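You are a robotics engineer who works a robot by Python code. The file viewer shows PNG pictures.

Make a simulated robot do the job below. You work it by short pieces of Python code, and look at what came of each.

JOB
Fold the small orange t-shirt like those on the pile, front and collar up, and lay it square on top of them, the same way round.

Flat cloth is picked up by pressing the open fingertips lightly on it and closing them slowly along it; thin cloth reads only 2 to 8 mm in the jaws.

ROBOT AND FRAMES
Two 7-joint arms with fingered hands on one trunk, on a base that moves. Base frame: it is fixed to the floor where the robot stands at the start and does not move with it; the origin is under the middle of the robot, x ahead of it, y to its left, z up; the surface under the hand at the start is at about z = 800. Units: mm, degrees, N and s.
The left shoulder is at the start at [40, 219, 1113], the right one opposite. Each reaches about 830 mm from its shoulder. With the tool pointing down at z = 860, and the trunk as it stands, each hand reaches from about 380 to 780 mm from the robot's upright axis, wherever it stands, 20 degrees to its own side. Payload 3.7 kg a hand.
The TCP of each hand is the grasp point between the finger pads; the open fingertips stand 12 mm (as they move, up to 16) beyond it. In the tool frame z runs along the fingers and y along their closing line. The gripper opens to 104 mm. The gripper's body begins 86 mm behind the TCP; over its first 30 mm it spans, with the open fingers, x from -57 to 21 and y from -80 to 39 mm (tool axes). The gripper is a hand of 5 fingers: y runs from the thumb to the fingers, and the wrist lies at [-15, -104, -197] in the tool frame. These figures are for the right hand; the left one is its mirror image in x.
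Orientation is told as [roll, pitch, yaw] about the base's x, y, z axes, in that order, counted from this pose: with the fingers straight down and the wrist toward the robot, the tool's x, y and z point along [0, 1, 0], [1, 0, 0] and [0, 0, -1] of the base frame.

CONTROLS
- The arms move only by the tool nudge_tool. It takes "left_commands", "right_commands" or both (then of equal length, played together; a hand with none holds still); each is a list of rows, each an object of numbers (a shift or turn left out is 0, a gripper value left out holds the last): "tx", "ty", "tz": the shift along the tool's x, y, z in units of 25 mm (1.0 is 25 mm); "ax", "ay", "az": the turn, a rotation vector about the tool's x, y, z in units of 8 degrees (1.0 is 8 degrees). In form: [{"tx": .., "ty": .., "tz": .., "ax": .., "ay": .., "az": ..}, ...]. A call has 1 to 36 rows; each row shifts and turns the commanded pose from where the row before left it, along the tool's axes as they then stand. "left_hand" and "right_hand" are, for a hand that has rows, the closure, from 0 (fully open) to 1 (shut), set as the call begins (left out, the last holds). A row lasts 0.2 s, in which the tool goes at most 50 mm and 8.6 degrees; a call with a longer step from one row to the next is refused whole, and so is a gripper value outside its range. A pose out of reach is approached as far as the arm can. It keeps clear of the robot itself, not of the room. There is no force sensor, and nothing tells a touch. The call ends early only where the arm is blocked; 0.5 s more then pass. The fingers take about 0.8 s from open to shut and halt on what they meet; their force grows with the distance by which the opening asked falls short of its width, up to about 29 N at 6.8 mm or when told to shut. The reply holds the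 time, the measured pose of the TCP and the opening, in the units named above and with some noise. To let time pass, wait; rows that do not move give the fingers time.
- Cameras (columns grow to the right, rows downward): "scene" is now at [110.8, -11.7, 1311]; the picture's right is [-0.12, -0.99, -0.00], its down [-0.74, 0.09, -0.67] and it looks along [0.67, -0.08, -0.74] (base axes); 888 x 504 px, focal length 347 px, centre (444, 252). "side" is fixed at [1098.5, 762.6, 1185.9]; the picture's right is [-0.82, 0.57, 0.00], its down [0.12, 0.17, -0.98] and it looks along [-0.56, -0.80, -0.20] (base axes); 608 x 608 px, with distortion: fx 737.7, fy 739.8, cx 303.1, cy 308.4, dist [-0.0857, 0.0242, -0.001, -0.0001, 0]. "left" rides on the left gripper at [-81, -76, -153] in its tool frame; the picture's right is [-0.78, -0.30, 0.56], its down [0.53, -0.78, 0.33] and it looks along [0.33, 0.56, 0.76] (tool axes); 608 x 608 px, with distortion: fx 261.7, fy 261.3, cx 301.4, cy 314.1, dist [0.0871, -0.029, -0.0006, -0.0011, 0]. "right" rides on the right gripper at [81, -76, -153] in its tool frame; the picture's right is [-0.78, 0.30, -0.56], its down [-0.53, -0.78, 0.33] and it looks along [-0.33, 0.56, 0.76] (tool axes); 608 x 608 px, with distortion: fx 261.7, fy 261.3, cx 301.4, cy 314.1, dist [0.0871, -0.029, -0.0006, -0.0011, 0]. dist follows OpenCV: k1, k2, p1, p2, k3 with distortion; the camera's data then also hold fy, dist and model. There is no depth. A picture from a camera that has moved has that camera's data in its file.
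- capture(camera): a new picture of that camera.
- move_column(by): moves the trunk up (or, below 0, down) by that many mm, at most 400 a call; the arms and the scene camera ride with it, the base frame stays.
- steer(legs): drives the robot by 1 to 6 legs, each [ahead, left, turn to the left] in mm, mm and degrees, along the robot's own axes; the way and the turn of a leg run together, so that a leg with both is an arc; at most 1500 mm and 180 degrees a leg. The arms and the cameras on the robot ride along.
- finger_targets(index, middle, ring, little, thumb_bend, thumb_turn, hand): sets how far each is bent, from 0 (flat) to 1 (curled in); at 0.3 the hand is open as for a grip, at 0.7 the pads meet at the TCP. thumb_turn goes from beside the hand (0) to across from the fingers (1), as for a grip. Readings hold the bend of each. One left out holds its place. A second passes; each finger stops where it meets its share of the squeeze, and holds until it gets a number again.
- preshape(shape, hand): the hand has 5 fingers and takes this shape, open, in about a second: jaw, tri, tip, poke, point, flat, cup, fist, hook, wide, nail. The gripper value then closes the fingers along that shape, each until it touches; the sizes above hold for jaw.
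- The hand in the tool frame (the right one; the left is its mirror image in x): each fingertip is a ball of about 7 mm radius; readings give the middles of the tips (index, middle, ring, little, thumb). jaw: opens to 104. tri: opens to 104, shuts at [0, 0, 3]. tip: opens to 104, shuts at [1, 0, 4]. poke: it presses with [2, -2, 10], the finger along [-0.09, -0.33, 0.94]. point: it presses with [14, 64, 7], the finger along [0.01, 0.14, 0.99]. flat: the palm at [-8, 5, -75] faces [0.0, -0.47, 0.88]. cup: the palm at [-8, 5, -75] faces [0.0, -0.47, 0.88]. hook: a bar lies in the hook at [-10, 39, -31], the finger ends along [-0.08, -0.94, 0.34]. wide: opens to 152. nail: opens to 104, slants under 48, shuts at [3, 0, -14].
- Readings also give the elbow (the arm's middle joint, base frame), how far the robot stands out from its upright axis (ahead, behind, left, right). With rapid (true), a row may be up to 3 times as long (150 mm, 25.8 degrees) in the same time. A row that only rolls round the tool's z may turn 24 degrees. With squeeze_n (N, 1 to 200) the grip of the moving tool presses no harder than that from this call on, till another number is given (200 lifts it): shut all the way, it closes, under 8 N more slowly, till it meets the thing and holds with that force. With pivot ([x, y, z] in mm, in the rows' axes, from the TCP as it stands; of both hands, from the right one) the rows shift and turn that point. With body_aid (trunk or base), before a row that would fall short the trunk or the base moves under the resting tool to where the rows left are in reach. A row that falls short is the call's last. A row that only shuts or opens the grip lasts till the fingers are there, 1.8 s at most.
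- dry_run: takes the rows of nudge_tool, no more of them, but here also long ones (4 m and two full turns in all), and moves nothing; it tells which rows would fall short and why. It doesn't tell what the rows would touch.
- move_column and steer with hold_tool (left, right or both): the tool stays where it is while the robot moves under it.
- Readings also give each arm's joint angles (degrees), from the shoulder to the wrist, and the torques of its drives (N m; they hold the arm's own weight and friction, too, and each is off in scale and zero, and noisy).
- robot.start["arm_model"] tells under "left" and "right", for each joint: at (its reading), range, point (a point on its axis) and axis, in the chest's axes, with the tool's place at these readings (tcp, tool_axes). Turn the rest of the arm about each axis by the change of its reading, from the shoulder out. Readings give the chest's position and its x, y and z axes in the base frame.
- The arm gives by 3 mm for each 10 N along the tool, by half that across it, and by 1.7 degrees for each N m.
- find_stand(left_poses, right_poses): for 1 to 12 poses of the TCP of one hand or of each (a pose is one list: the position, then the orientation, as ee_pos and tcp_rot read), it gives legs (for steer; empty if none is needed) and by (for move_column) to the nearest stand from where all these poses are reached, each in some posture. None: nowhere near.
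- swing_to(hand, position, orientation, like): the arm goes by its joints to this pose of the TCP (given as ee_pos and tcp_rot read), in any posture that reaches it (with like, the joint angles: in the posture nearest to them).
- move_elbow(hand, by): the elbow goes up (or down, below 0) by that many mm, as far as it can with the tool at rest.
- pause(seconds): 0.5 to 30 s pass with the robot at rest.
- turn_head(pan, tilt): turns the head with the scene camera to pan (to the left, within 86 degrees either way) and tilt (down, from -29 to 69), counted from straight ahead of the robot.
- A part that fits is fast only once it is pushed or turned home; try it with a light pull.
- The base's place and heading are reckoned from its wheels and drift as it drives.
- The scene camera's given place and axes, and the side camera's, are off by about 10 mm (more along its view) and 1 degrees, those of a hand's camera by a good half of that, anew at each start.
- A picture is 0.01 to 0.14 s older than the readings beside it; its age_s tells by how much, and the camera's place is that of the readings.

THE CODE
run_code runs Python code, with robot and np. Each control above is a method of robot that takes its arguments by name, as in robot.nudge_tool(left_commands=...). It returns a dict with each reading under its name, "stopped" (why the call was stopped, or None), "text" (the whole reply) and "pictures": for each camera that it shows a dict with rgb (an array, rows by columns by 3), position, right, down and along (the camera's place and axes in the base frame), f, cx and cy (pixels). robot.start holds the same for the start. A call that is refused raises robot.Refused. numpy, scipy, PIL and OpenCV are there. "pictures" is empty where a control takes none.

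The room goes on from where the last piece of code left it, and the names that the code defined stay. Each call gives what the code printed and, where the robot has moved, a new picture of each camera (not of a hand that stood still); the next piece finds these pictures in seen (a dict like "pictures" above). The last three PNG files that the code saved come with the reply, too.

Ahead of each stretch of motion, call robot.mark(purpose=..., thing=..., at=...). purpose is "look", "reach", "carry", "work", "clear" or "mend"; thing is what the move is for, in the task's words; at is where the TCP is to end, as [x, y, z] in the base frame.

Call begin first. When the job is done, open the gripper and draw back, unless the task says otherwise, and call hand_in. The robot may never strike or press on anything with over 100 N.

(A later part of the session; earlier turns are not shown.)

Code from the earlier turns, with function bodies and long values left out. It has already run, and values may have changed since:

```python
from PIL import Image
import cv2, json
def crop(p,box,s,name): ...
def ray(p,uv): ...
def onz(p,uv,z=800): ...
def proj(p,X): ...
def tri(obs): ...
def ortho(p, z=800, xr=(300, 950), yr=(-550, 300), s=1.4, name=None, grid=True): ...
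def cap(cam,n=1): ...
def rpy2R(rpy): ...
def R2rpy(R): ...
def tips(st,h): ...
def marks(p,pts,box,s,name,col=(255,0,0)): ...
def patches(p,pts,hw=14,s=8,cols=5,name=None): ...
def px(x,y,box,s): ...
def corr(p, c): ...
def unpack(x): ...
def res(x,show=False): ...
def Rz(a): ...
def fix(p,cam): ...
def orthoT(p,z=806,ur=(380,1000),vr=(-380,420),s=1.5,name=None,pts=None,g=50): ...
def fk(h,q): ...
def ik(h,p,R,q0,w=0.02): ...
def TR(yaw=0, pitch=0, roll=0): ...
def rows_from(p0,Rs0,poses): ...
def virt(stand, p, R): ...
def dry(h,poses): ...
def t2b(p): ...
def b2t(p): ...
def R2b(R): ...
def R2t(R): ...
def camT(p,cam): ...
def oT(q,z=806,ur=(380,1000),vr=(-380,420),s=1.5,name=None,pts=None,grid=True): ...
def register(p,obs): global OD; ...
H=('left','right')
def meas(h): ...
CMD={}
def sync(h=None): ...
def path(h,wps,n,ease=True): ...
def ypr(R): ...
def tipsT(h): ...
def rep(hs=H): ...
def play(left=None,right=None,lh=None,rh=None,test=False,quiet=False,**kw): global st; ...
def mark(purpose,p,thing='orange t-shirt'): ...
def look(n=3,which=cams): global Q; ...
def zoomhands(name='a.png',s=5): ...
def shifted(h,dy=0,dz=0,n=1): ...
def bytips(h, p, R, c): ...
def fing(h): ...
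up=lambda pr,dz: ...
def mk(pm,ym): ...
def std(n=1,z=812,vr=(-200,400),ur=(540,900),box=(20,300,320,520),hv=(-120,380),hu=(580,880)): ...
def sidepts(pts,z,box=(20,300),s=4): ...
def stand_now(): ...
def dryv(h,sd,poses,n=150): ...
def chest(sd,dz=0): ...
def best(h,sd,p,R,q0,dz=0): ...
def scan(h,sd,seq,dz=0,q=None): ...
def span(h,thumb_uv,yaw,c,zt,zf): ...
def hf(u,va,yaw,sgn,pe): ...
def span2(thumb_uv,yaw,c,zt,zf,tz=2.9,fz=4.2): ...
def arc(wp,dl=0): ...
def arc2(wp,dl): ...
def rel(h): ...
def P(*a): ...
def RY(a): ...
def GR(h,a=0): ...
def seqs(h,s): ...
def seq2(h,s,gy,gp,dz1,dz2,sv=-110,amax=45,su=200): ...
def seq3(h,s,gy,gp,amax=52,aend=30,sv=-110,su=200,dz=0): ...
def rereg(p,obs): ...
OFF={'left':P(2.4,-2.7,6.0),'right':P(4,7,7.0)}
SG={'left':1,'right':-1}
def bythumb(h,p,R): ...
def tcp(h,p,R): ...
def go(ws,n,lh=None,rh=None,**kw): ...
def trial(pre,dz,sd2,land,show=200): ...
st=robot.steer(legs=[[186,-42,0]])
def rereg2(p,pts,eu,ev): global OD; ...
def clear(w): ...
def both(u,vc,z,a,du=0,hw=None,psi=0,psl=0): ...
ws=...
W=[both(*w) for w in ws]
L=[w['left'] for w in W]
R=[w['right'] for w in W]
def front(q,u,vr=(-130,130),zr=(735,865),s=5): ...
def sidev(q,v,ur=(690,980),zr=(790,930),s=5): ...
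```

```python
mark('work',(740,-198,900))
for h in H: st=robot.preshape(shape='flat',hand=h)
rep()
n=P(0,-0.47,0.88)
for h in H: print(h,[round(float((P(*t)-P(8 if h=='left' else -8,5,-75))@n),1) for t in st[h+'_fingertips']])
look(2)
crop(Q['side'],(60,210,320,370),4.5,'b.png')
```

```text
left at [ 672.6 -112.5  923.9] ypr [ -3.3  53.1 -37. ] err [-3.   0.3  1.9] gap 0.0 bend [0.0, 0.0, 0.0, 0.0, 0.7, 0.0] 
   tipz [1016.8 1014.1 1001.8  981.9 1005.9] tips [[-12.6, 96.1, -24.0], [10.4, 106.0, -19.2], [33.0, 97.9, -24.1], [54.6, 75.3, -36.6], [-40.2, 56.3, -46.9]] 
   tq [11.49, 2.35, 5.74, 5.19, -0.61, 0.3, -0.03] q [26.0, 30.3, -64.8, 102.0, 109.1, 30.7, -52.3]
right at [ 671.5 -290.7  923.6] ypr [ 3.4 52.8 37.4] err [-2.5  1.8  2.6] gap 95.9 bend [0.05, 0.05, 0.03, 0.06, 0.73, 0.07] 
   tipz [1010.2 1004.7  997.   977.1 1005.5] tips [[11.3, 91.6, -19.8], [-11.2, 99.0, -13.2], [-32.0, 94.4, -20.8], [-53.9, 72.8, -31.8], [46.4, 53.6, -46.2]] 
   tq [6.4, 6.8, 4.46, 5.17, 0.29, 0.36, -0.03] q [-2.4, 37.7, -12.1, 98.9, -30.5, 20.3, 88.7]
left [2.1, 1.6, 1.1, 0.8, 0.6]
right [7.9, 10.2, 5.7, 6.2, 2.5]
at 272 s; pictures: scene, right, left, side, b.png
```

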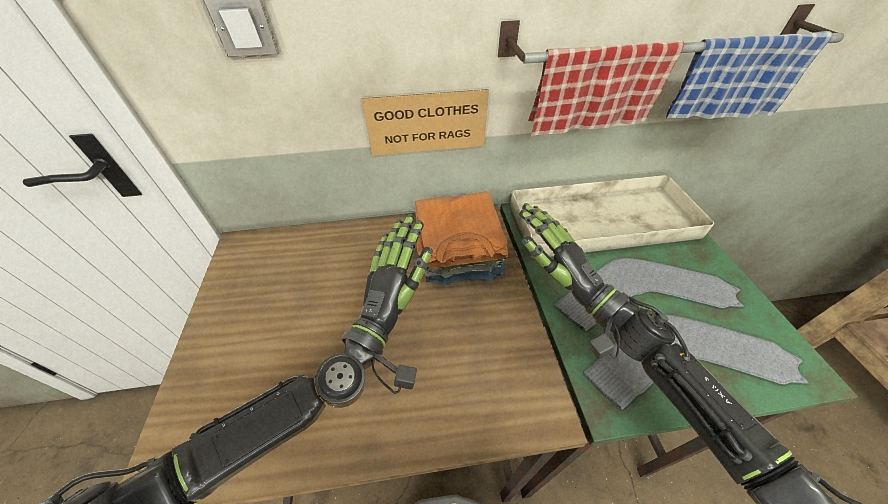

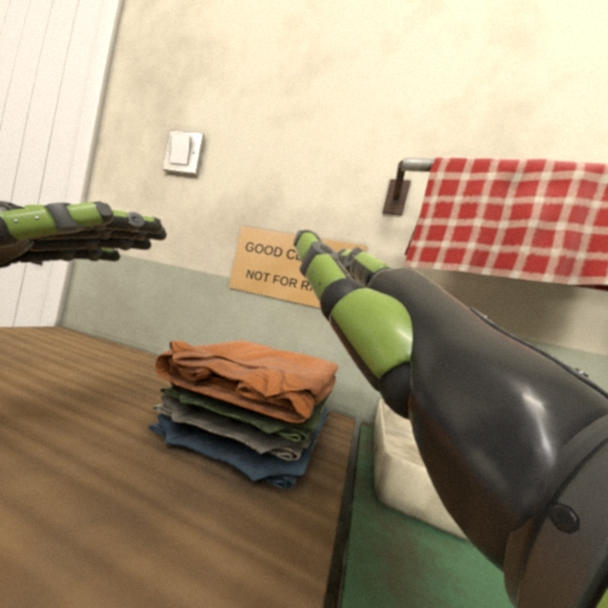

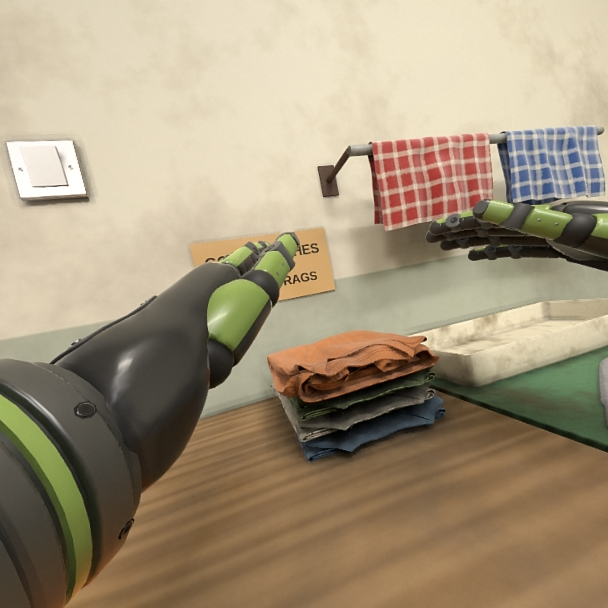

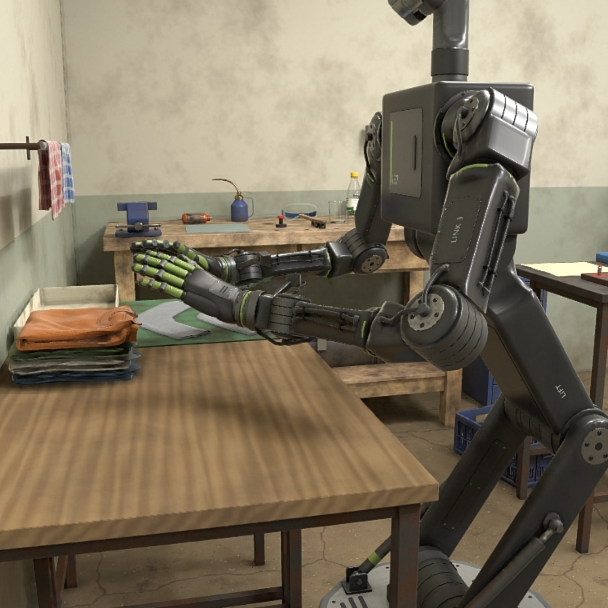

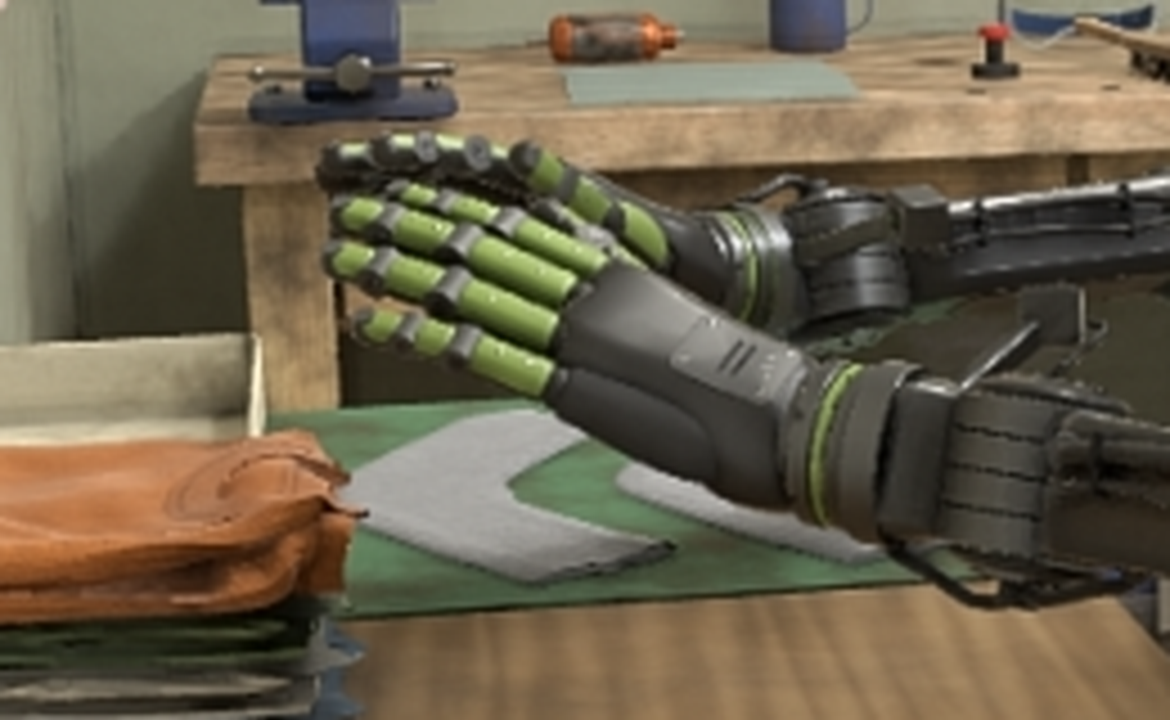

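```python
def flatp(h,u,dv,z,yaw=27,pit=33):
    R=TR(-SG[h]*yaw,pit); return (P(u,-198+SG[h]*dv,z)-OFF[h]-R@P(SG[h]*10.5,106,-19),R)
W={h:[flatp(h,800,56,950,pit=38),flatp(h,823,46,922),flatp(h,824,46,910)] for h in H}
L=path('left',W['left'],9)+[flatp('left',824,46,z) for z in(901,893,888)]
R=path('right',W['right'],9)+[flatp('right',824,46,z) for z in(901,893,888)]
if play(L,R,test=True): play(L,R)
for h in H: print(h,(tipsT(h)+OFF[h]).round(1))
look(3)
Image.fromarray(sidev(Q['side'],-114,ur=(660,980))).save('b.png')
Image.fromarray(np.vstack([front(Q['left'],738,(-320,-70),(790,925)),front(Q['right'],738,(-320,-70),(790,925))])).save('a.png')
oT(Q['scene'],z=885,ur=(660,980),vr=(-350,-50),s=3.5,name='c.png')
```

```text
every row is in reach
left at [ 744.1 -122.7  810.5] ypr [-27.1  33.2   0.1] err [-2.8  0.3  2.2] gap 0.0 bend [0.0, 0.0, 0.0, 0.0, 0.32, 0.0] 
   tipz [885.5 885.2 884.3 882.4 880.5] tips [[-11.0, 97.5, -25.8], [10.8, 106.0, -19.9], [33.0, 97.9, -24.1], [54.6, 75.3, -36.6], [-40.2, 56.3, -46.9]] 
   tq [14.07, 0.7, 6.2, 3.1, -0.51, -0.04, 0.04] q [46.3, 20.3, -82.8, 80.5, 154.0, 35.5, -92.3]
right at [ 743.5 -276.   809.6] ypr [26.9 33.1  0.1] err [-1.7  1.3  2.3] gap 0.0 bend [0.0, 0.0, 0.0, 0.0, 0.71, 0.0] 
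   tipz [882.4 883.2 882.7 881.1 879.7] tips [[11.6, 96.1, -24.2], [-11.2, 105.8, -18.9], [-33.2, 97.5, -23.8], [-55.1, 75.0, -36.6], [40.0, 56.1, -47.0]] 
   tq [11.44, 5.76, 5.85, 3.8, -0.25, -0.03, -0.04] q [34.6, 46.2, -63.7, 84.8, -29.9, -7.4, 87.5]
left [[ 801.5 -166.   891.5]
 [ 820.6 -151.3  891.2]
 [ 822.6 -127.4  890.3]
 [ 809.5  -96.5  888.4]
 [ 747.2 -171.1  886.5]]
right [[ 802.3 -228.3  889.4]
 [ 822.4 -243.6  890.2]
 [ 823.8 -267.6  889.7]
 [ 810.7 -298.8  888.1]
 [ 748.5 -223.8  886.7]]
at 276 s; pictures: scene, right, left, side, b.png, a.png, c.png
```

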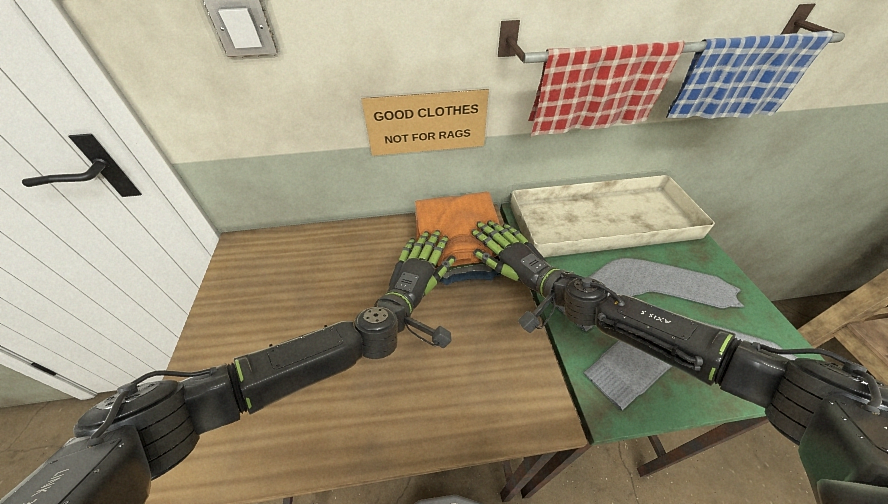

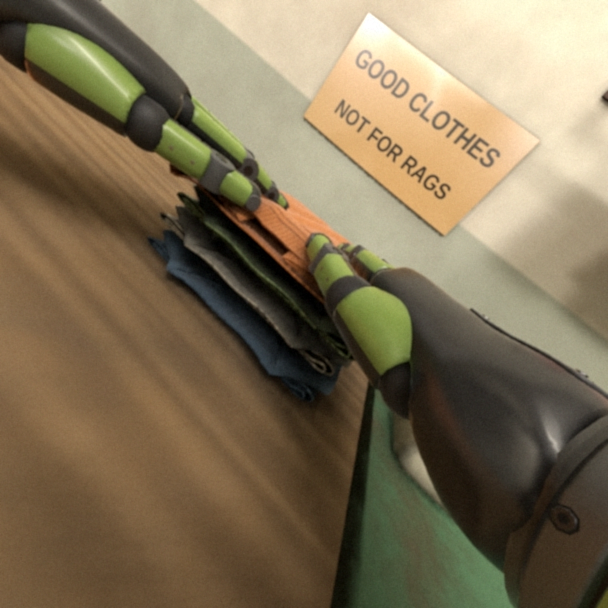

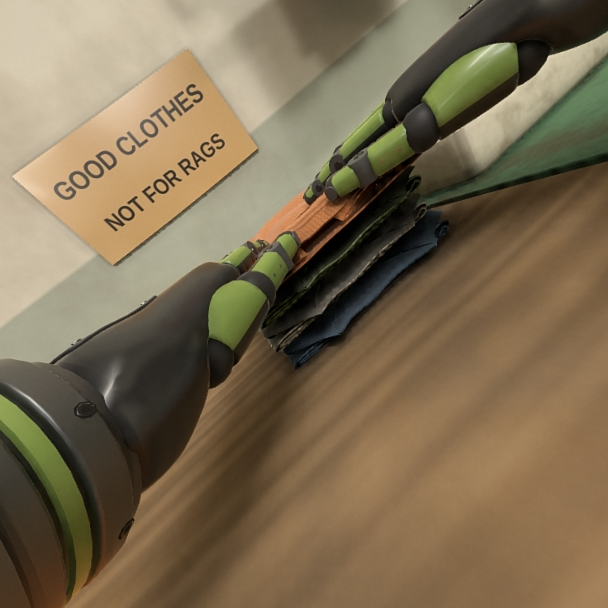

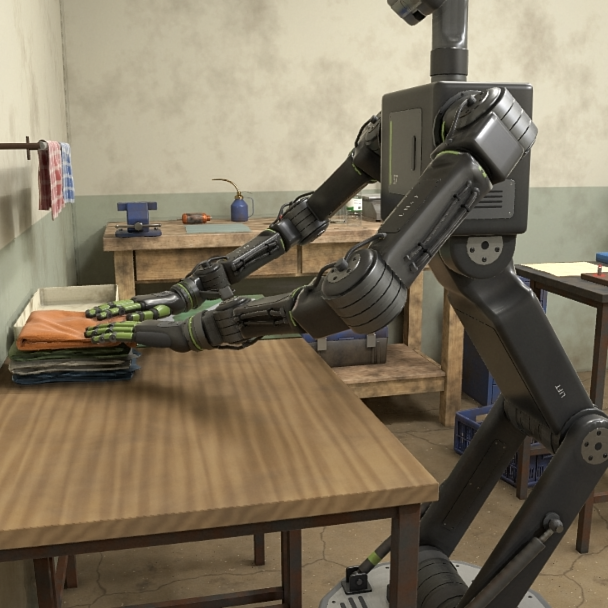

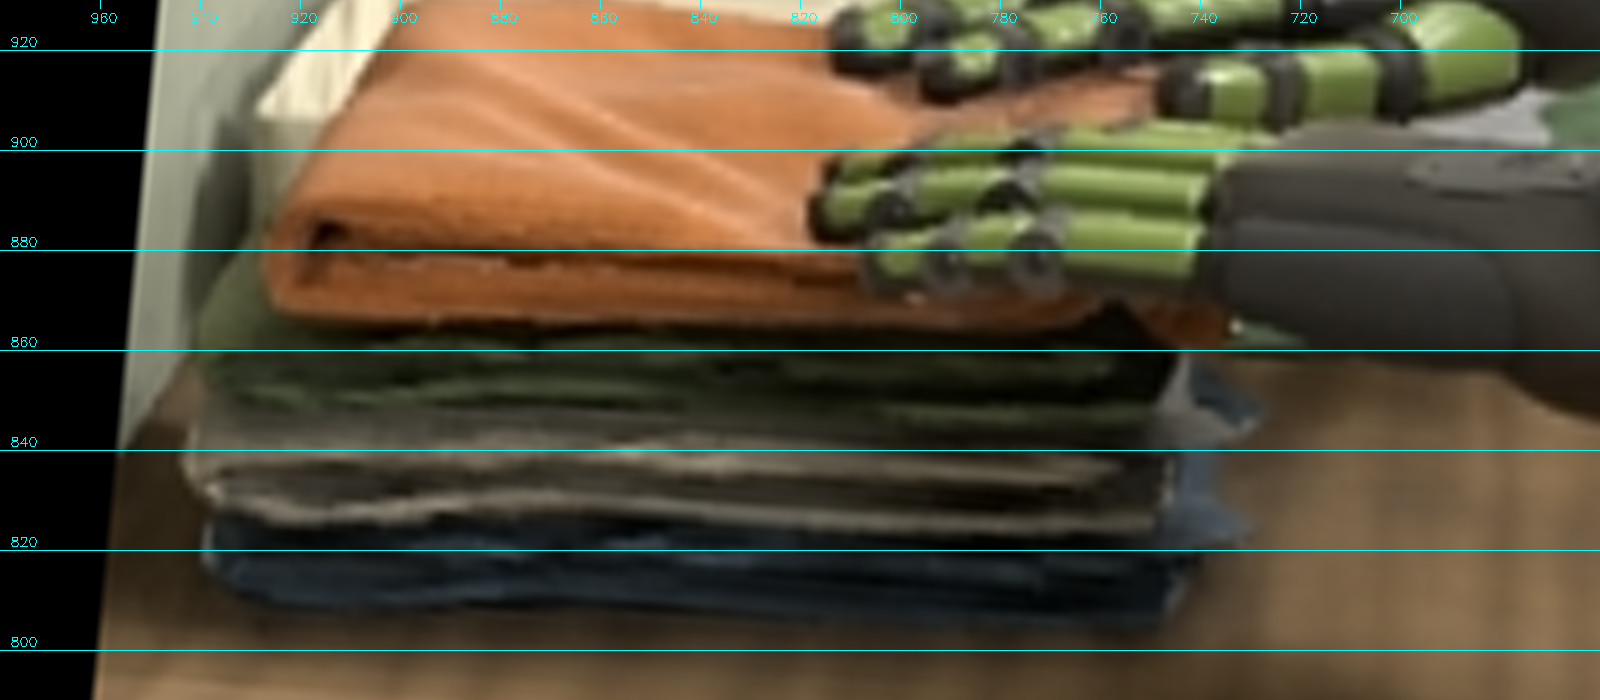

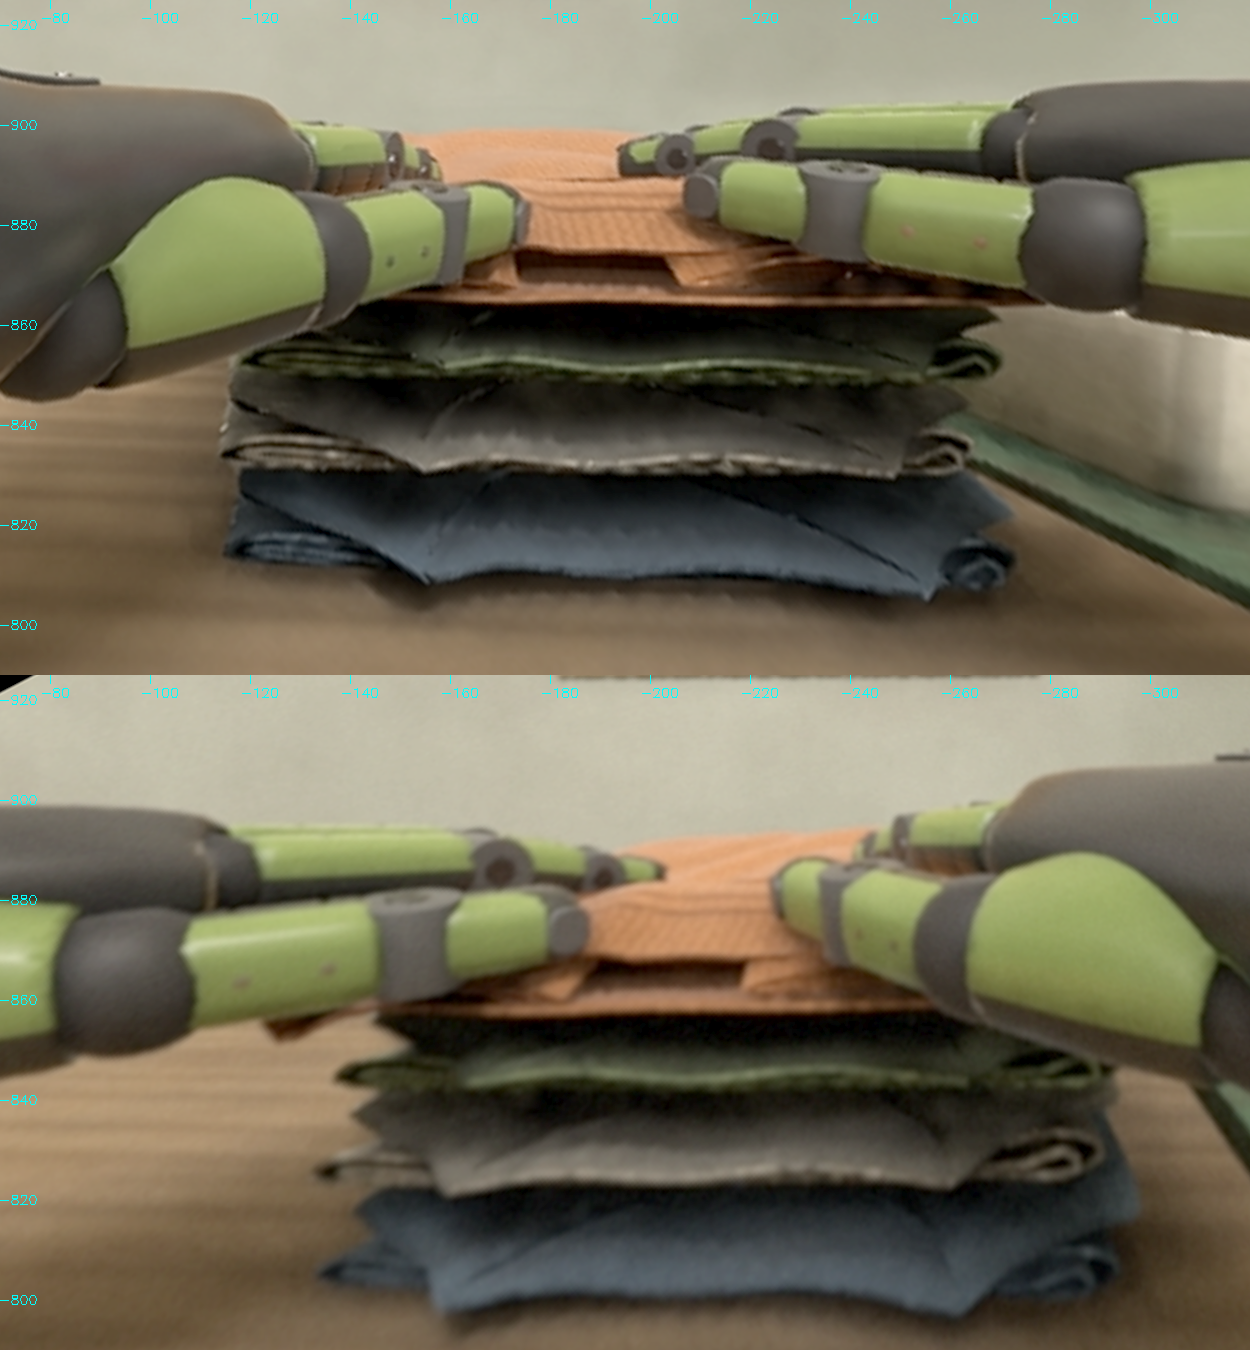

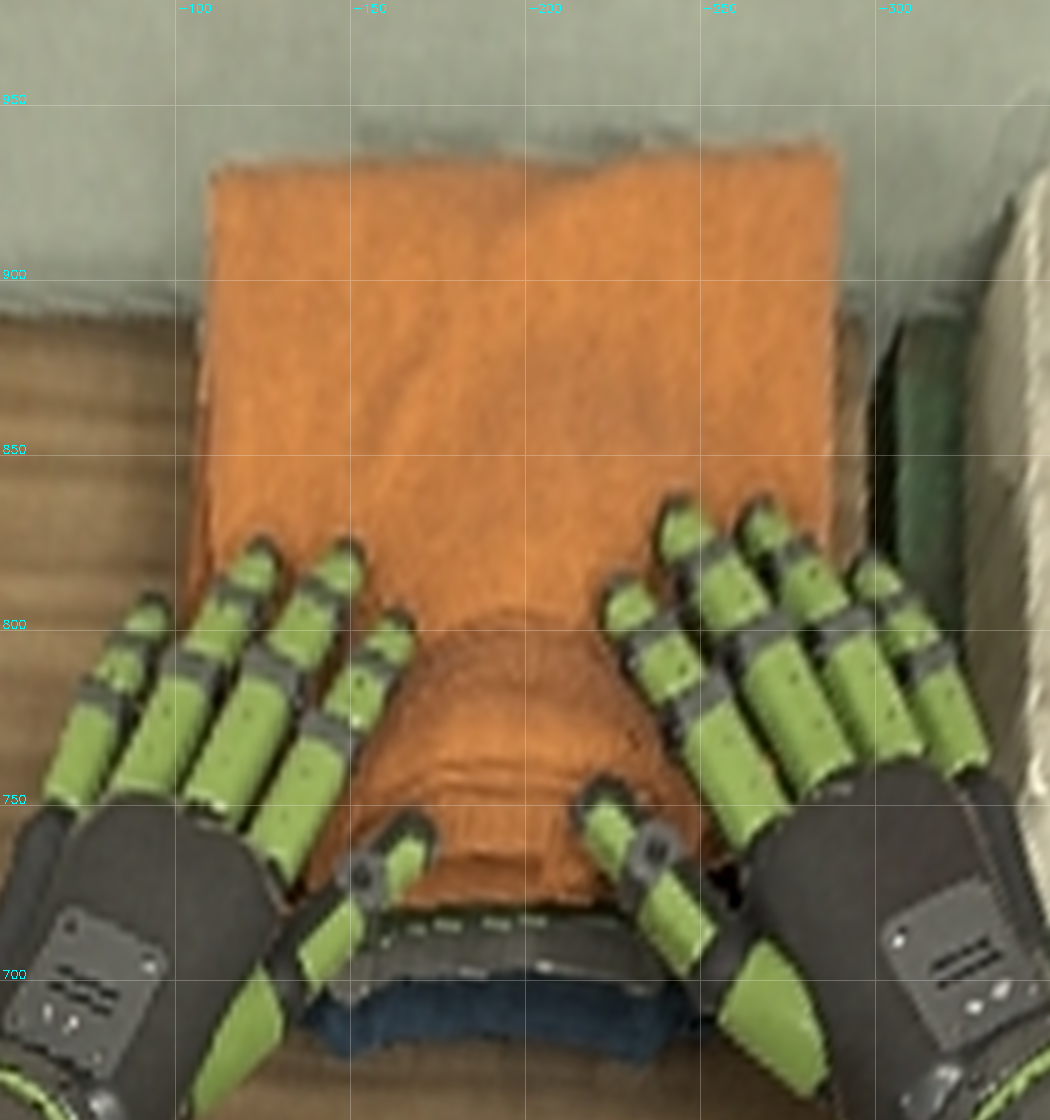

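```python
mark('clear',(600,-198,930))
L=[flatp('left',824,46,z) for z in(895,910)];R=[flatp('right',824,46,z) for z in(895,910)]
c=dict(CMD); CMD['left']=L[-1];CMD['right']=R[-1]
L+=path('left',[flatp('left',805,60,950),flatp('left',675,125,1000,yaw=30,pit=36)],8)
R+=path('right',[flatp('right',805,56,950),flatp('right',675,90,1000,yaw=27,pit=36)],8)
CMD.update(c)
if play(L,R,test=True): play(L,R)
look(4)
Image.fromarray(sidev(Q['side'],-114,ur=(690,980))).save('b.png')
Image.fromarray(np.vstack([front(Q['left'],738,(-320,-70),(790,925)),front(Q['right'],738,(-320,-70),(790,925))])).save('a.png')
oT(Q['scene'],z=887,ur=(660,980),vr=(-350,-50),s=3.5,name='c.png')
```

```text
every row is in reach
left at [599.7 -41.5 917.1] ypr [-30.   36.    0.4] err [-3.   0.6  0.8] gap 95.9 bend [0.0, 0.0, 0.0, 0.0, 0.32, 0.0] 
   tipz [994.1 995.6 994.3 991.3 987.9] tips [[-12.2, 96.0, -25.5], [10.8, 106.0, -19.9], [33.0, 97.9, -24.1], [54.6, 75.3, -36.6], [-40.2, 56.3, -46.9]] 
   tq [11.71, 3.35, 6.5, 3.33, -0.99, 0.09, 0.03] q [59.1, 47.3, -102.7, 128.5, 152.7, 57.5, -85.8]
right at [ 597.  -317.8  917.3] ypr [27.2 36.  -0.1] err [-2.8  1.7  2. ] gap 0.0 bend [0.0, 0.0, 0.0, 0.0, 0.71, 0.0] 
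   tipz [993.3 994.8 993.9 991.1 988.2] tips [[11.6, 96.1, -24.2], [-11.2, 105.8, -18.9], [-33.2, 97.5, -23.8], [-55.1, 75.0, -36.6], [40.0, 56.1, -47.0]] 
   tq [6.01, 9.78, 5.59, 2.84, -0.55, -0.36, 0.0] q [22.2, 79.0, -61.6, 124.8, -48.4, -21.5, 112.8]
at 279 s; pictures: scene, right, left, side, b.png, a.png, c.png
```

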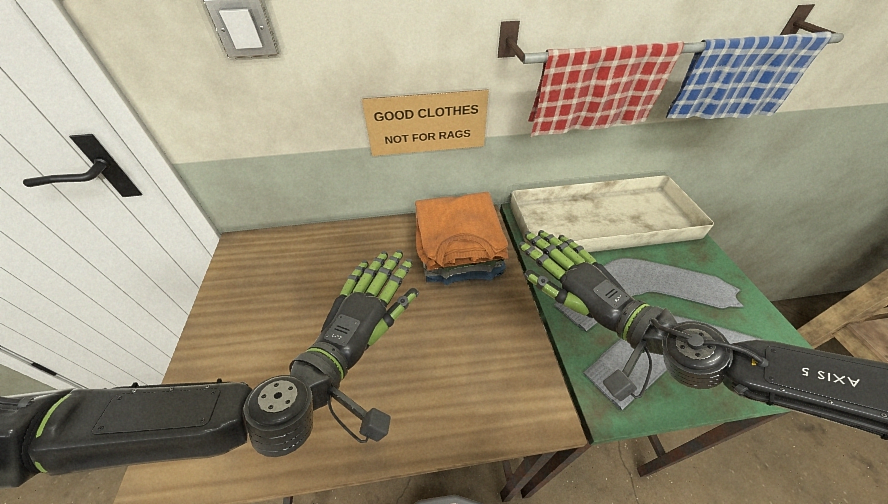

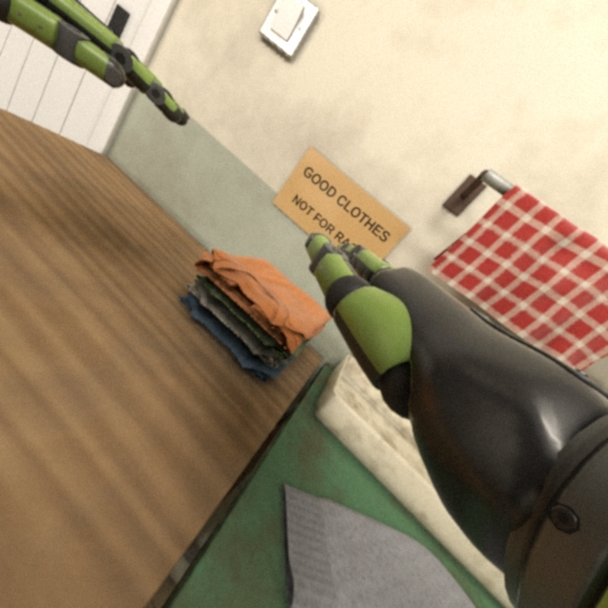

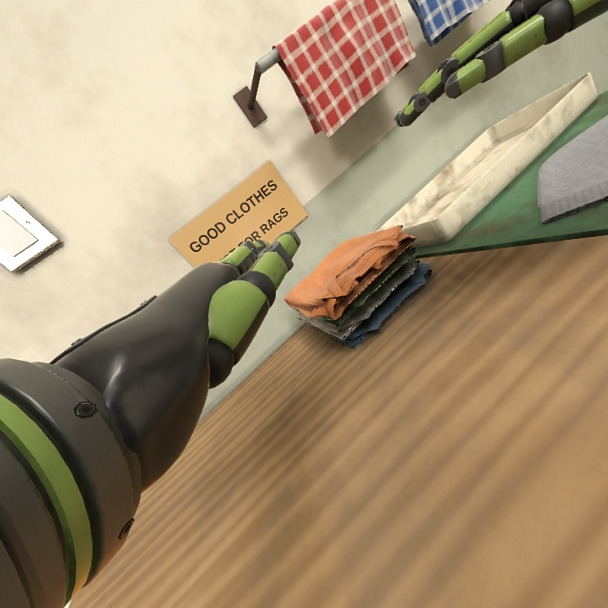

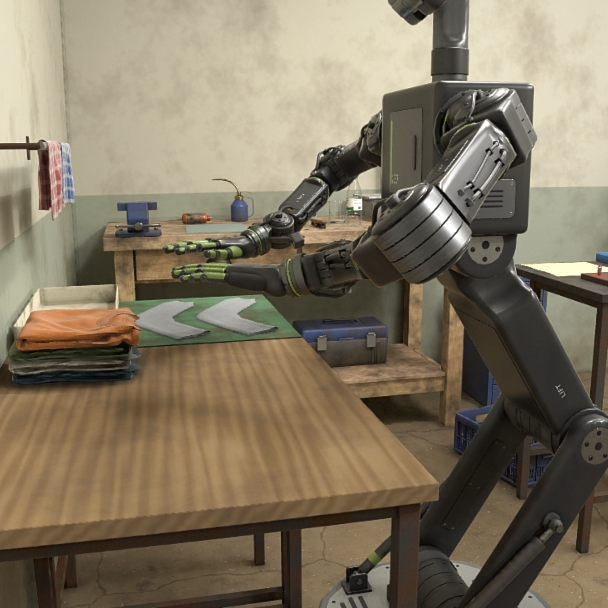

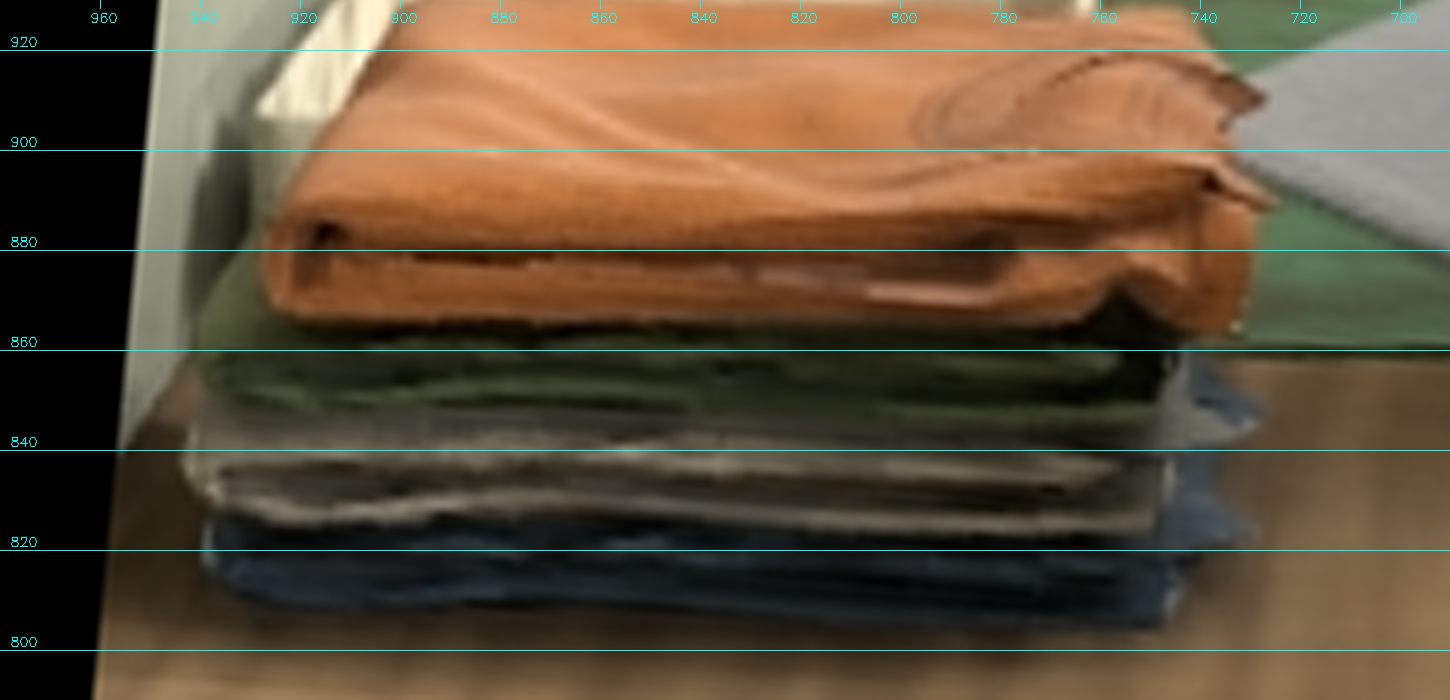

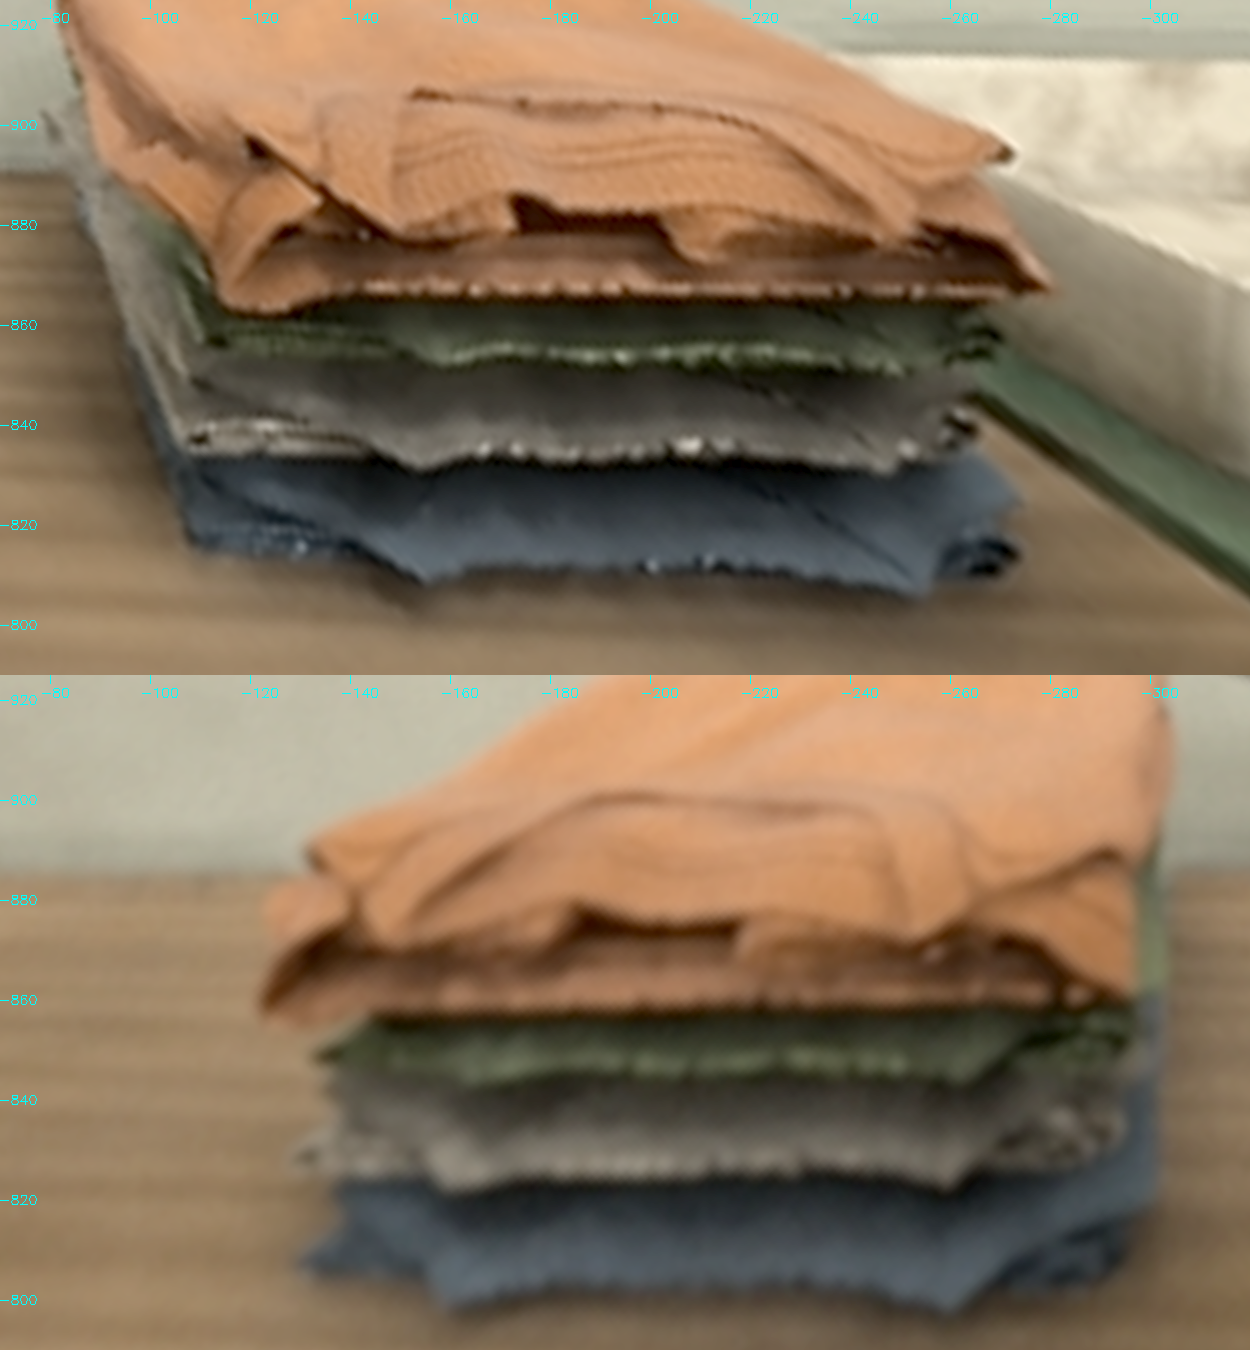

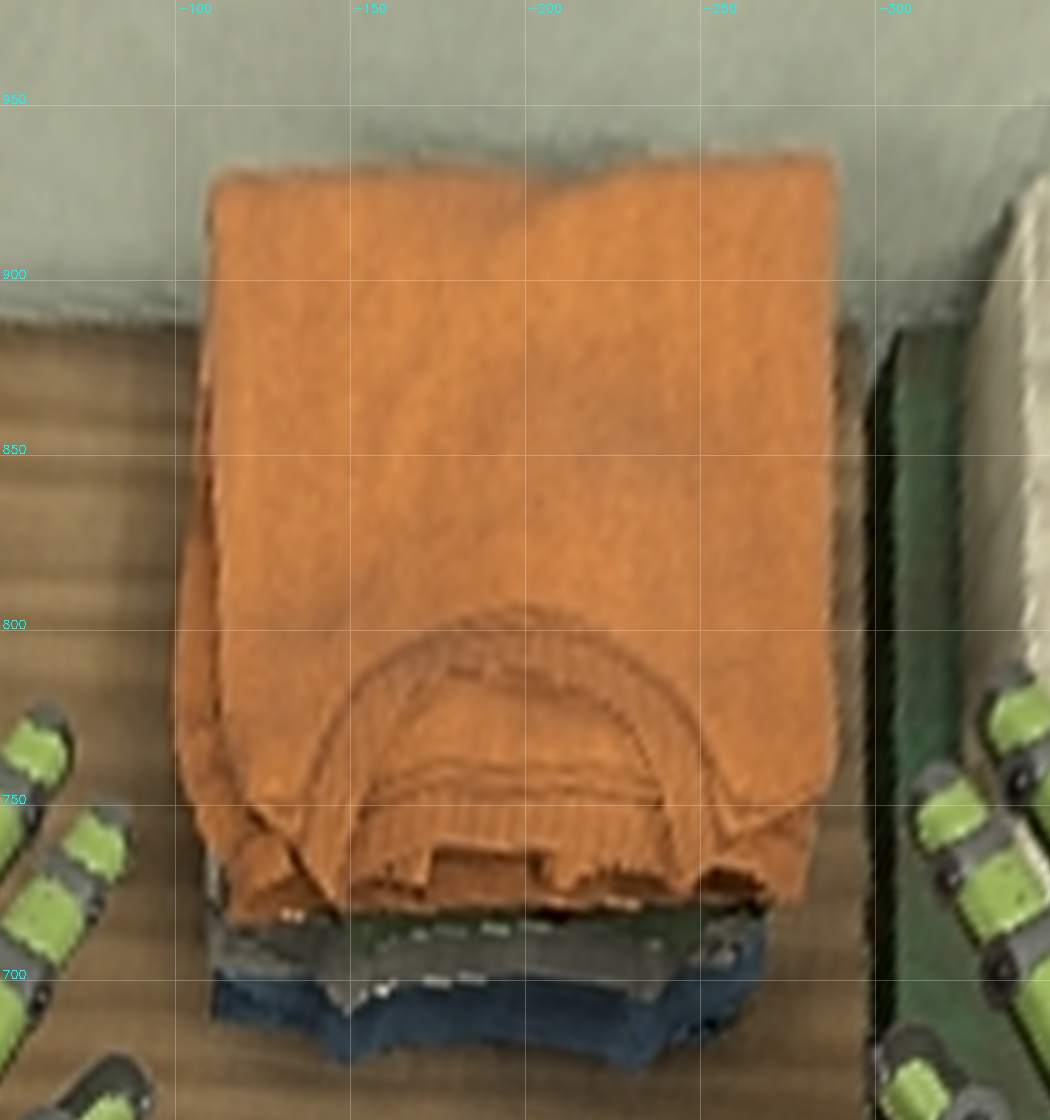

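```python
for h in H: st=robot.preshape(shape='jaw',hand=h)
rep()
look(3)
crop(Q['scene'],(380,160,560,310),6,'a.png')
crop(Q['side'],(0,270,200,400),6,'b.png')
```

```text
left at [599.8 -41.5 917.2] ypr [-30.   36.    0.4] err [-2.9  0.6  0.9] gap 99.3 bend [0.3, 0.3, 0.3, 0.32, 0.3, 0.97] 
   tipz [949.6 949.6 952.4 964.3 880.5] tips [[-5.6, 59.0, 2.8], [11.4, 60.0, 3.6], [27.4, 59.0, -0.4], [42.9, 54.6, -18.2], [-0.8, -59.5, 2.1]] 
   tq [11.67, 3.44, 6.47, 3.52, -0.98, 0.08, 0.02] q [59.1, 47.3, -102.7, 128.5, 152.7, 57.6, -85.8]
right at [ 596.8 -318.   917.2] ypr [27.2 36.   0. ] err [-3.   1.5  1.9] gap 99.6 bend [0.28, 0.28, 0.26, 0.28, 0.32, 0.88] 
   tipz [951.5 951.9 956.6 967.3 883.1] tips [[6.2, 61.6, 2.4], [-10.7, 62.6, 2.6], [-28.0, 64.9, -1.5], [-43.7, 58.3, -19.6], [10.5, -53.1, 3.6]] 
   tq [6.3, 9.62, 5.21, 3.18, -0.48, -0.46, -0.01] q [22.1, 79.0, -61.6, 124.8, -48.5, -21.5, 112.9]
at 281 s; pictures: scene, right, left, side, a.png, b.png
```

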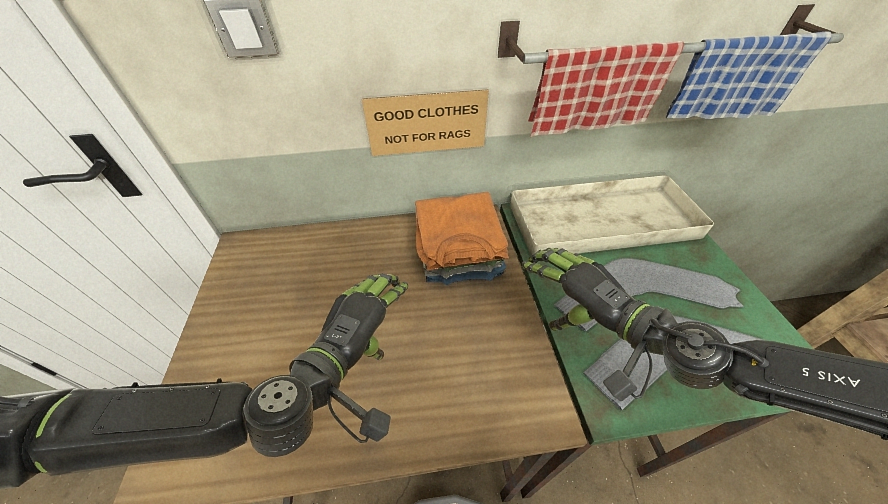

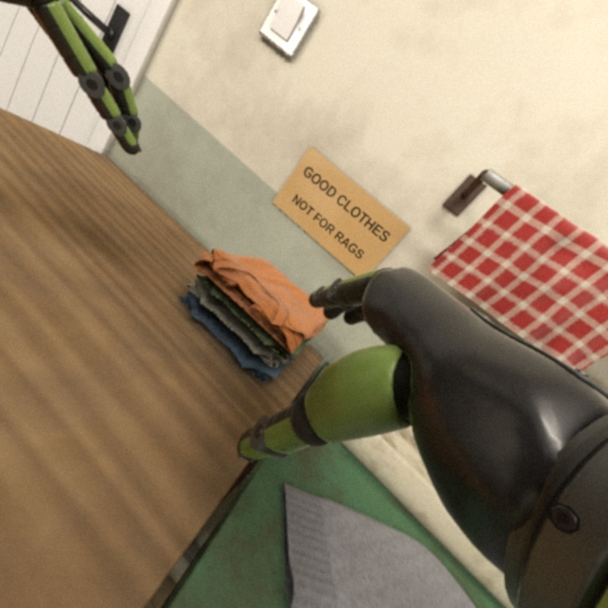

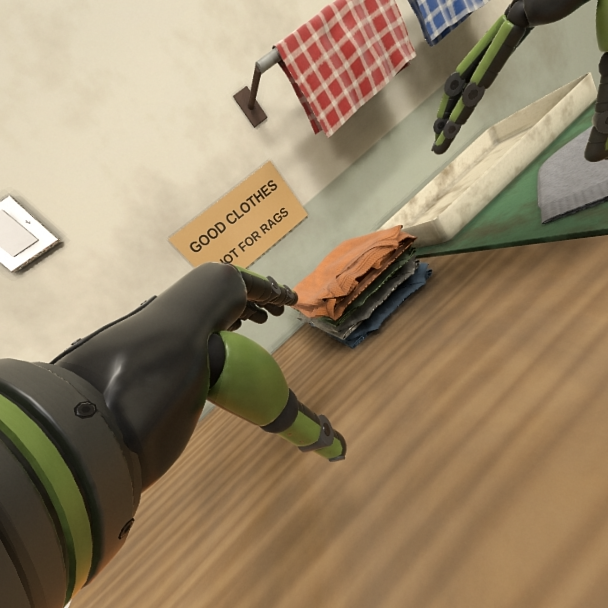

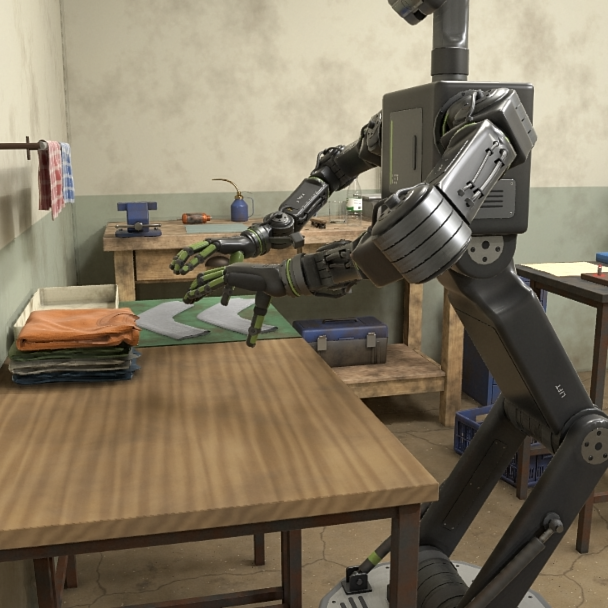

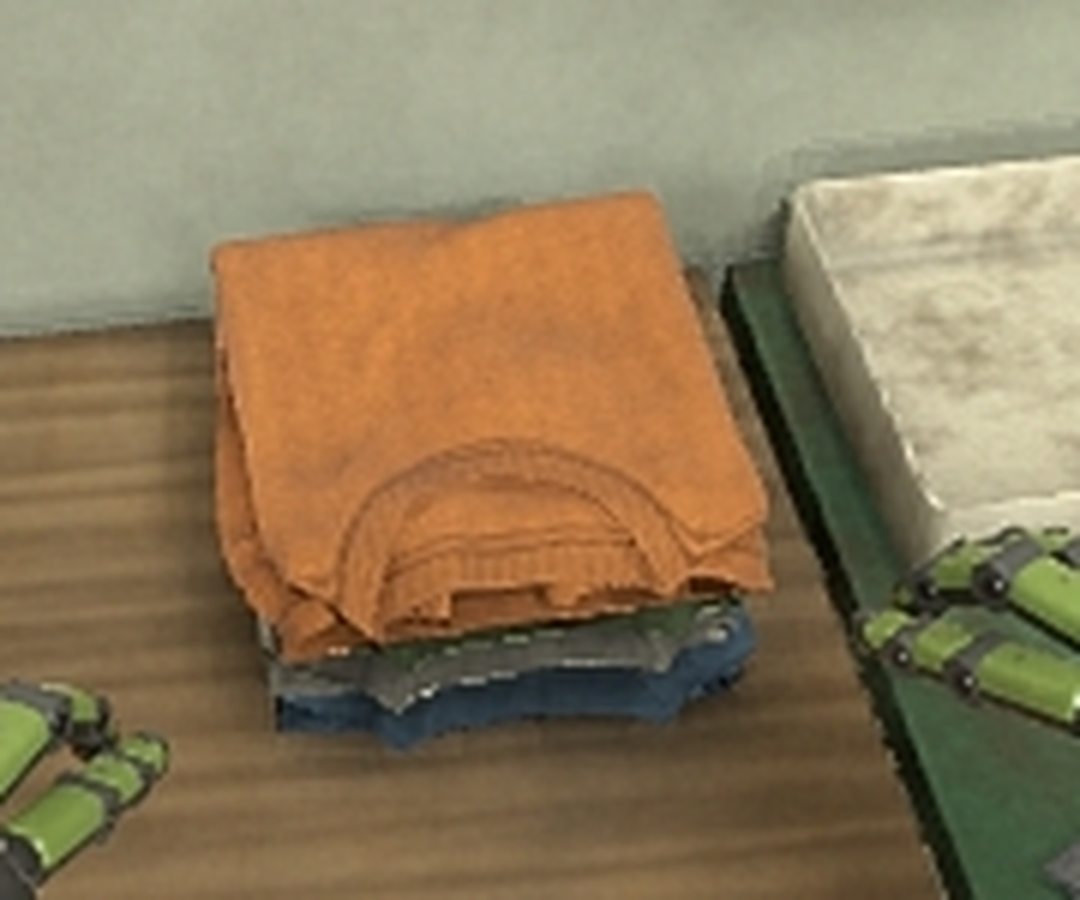

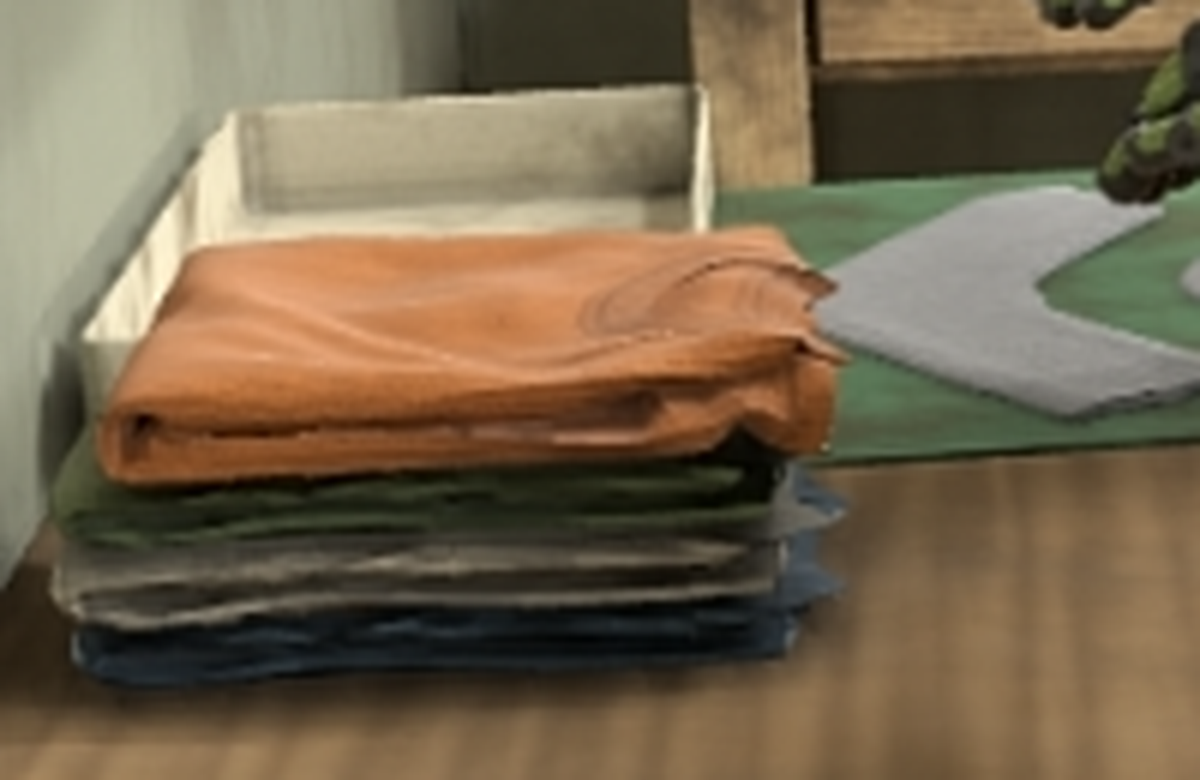

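Request:
hand_in()

```text
Handed in.
```

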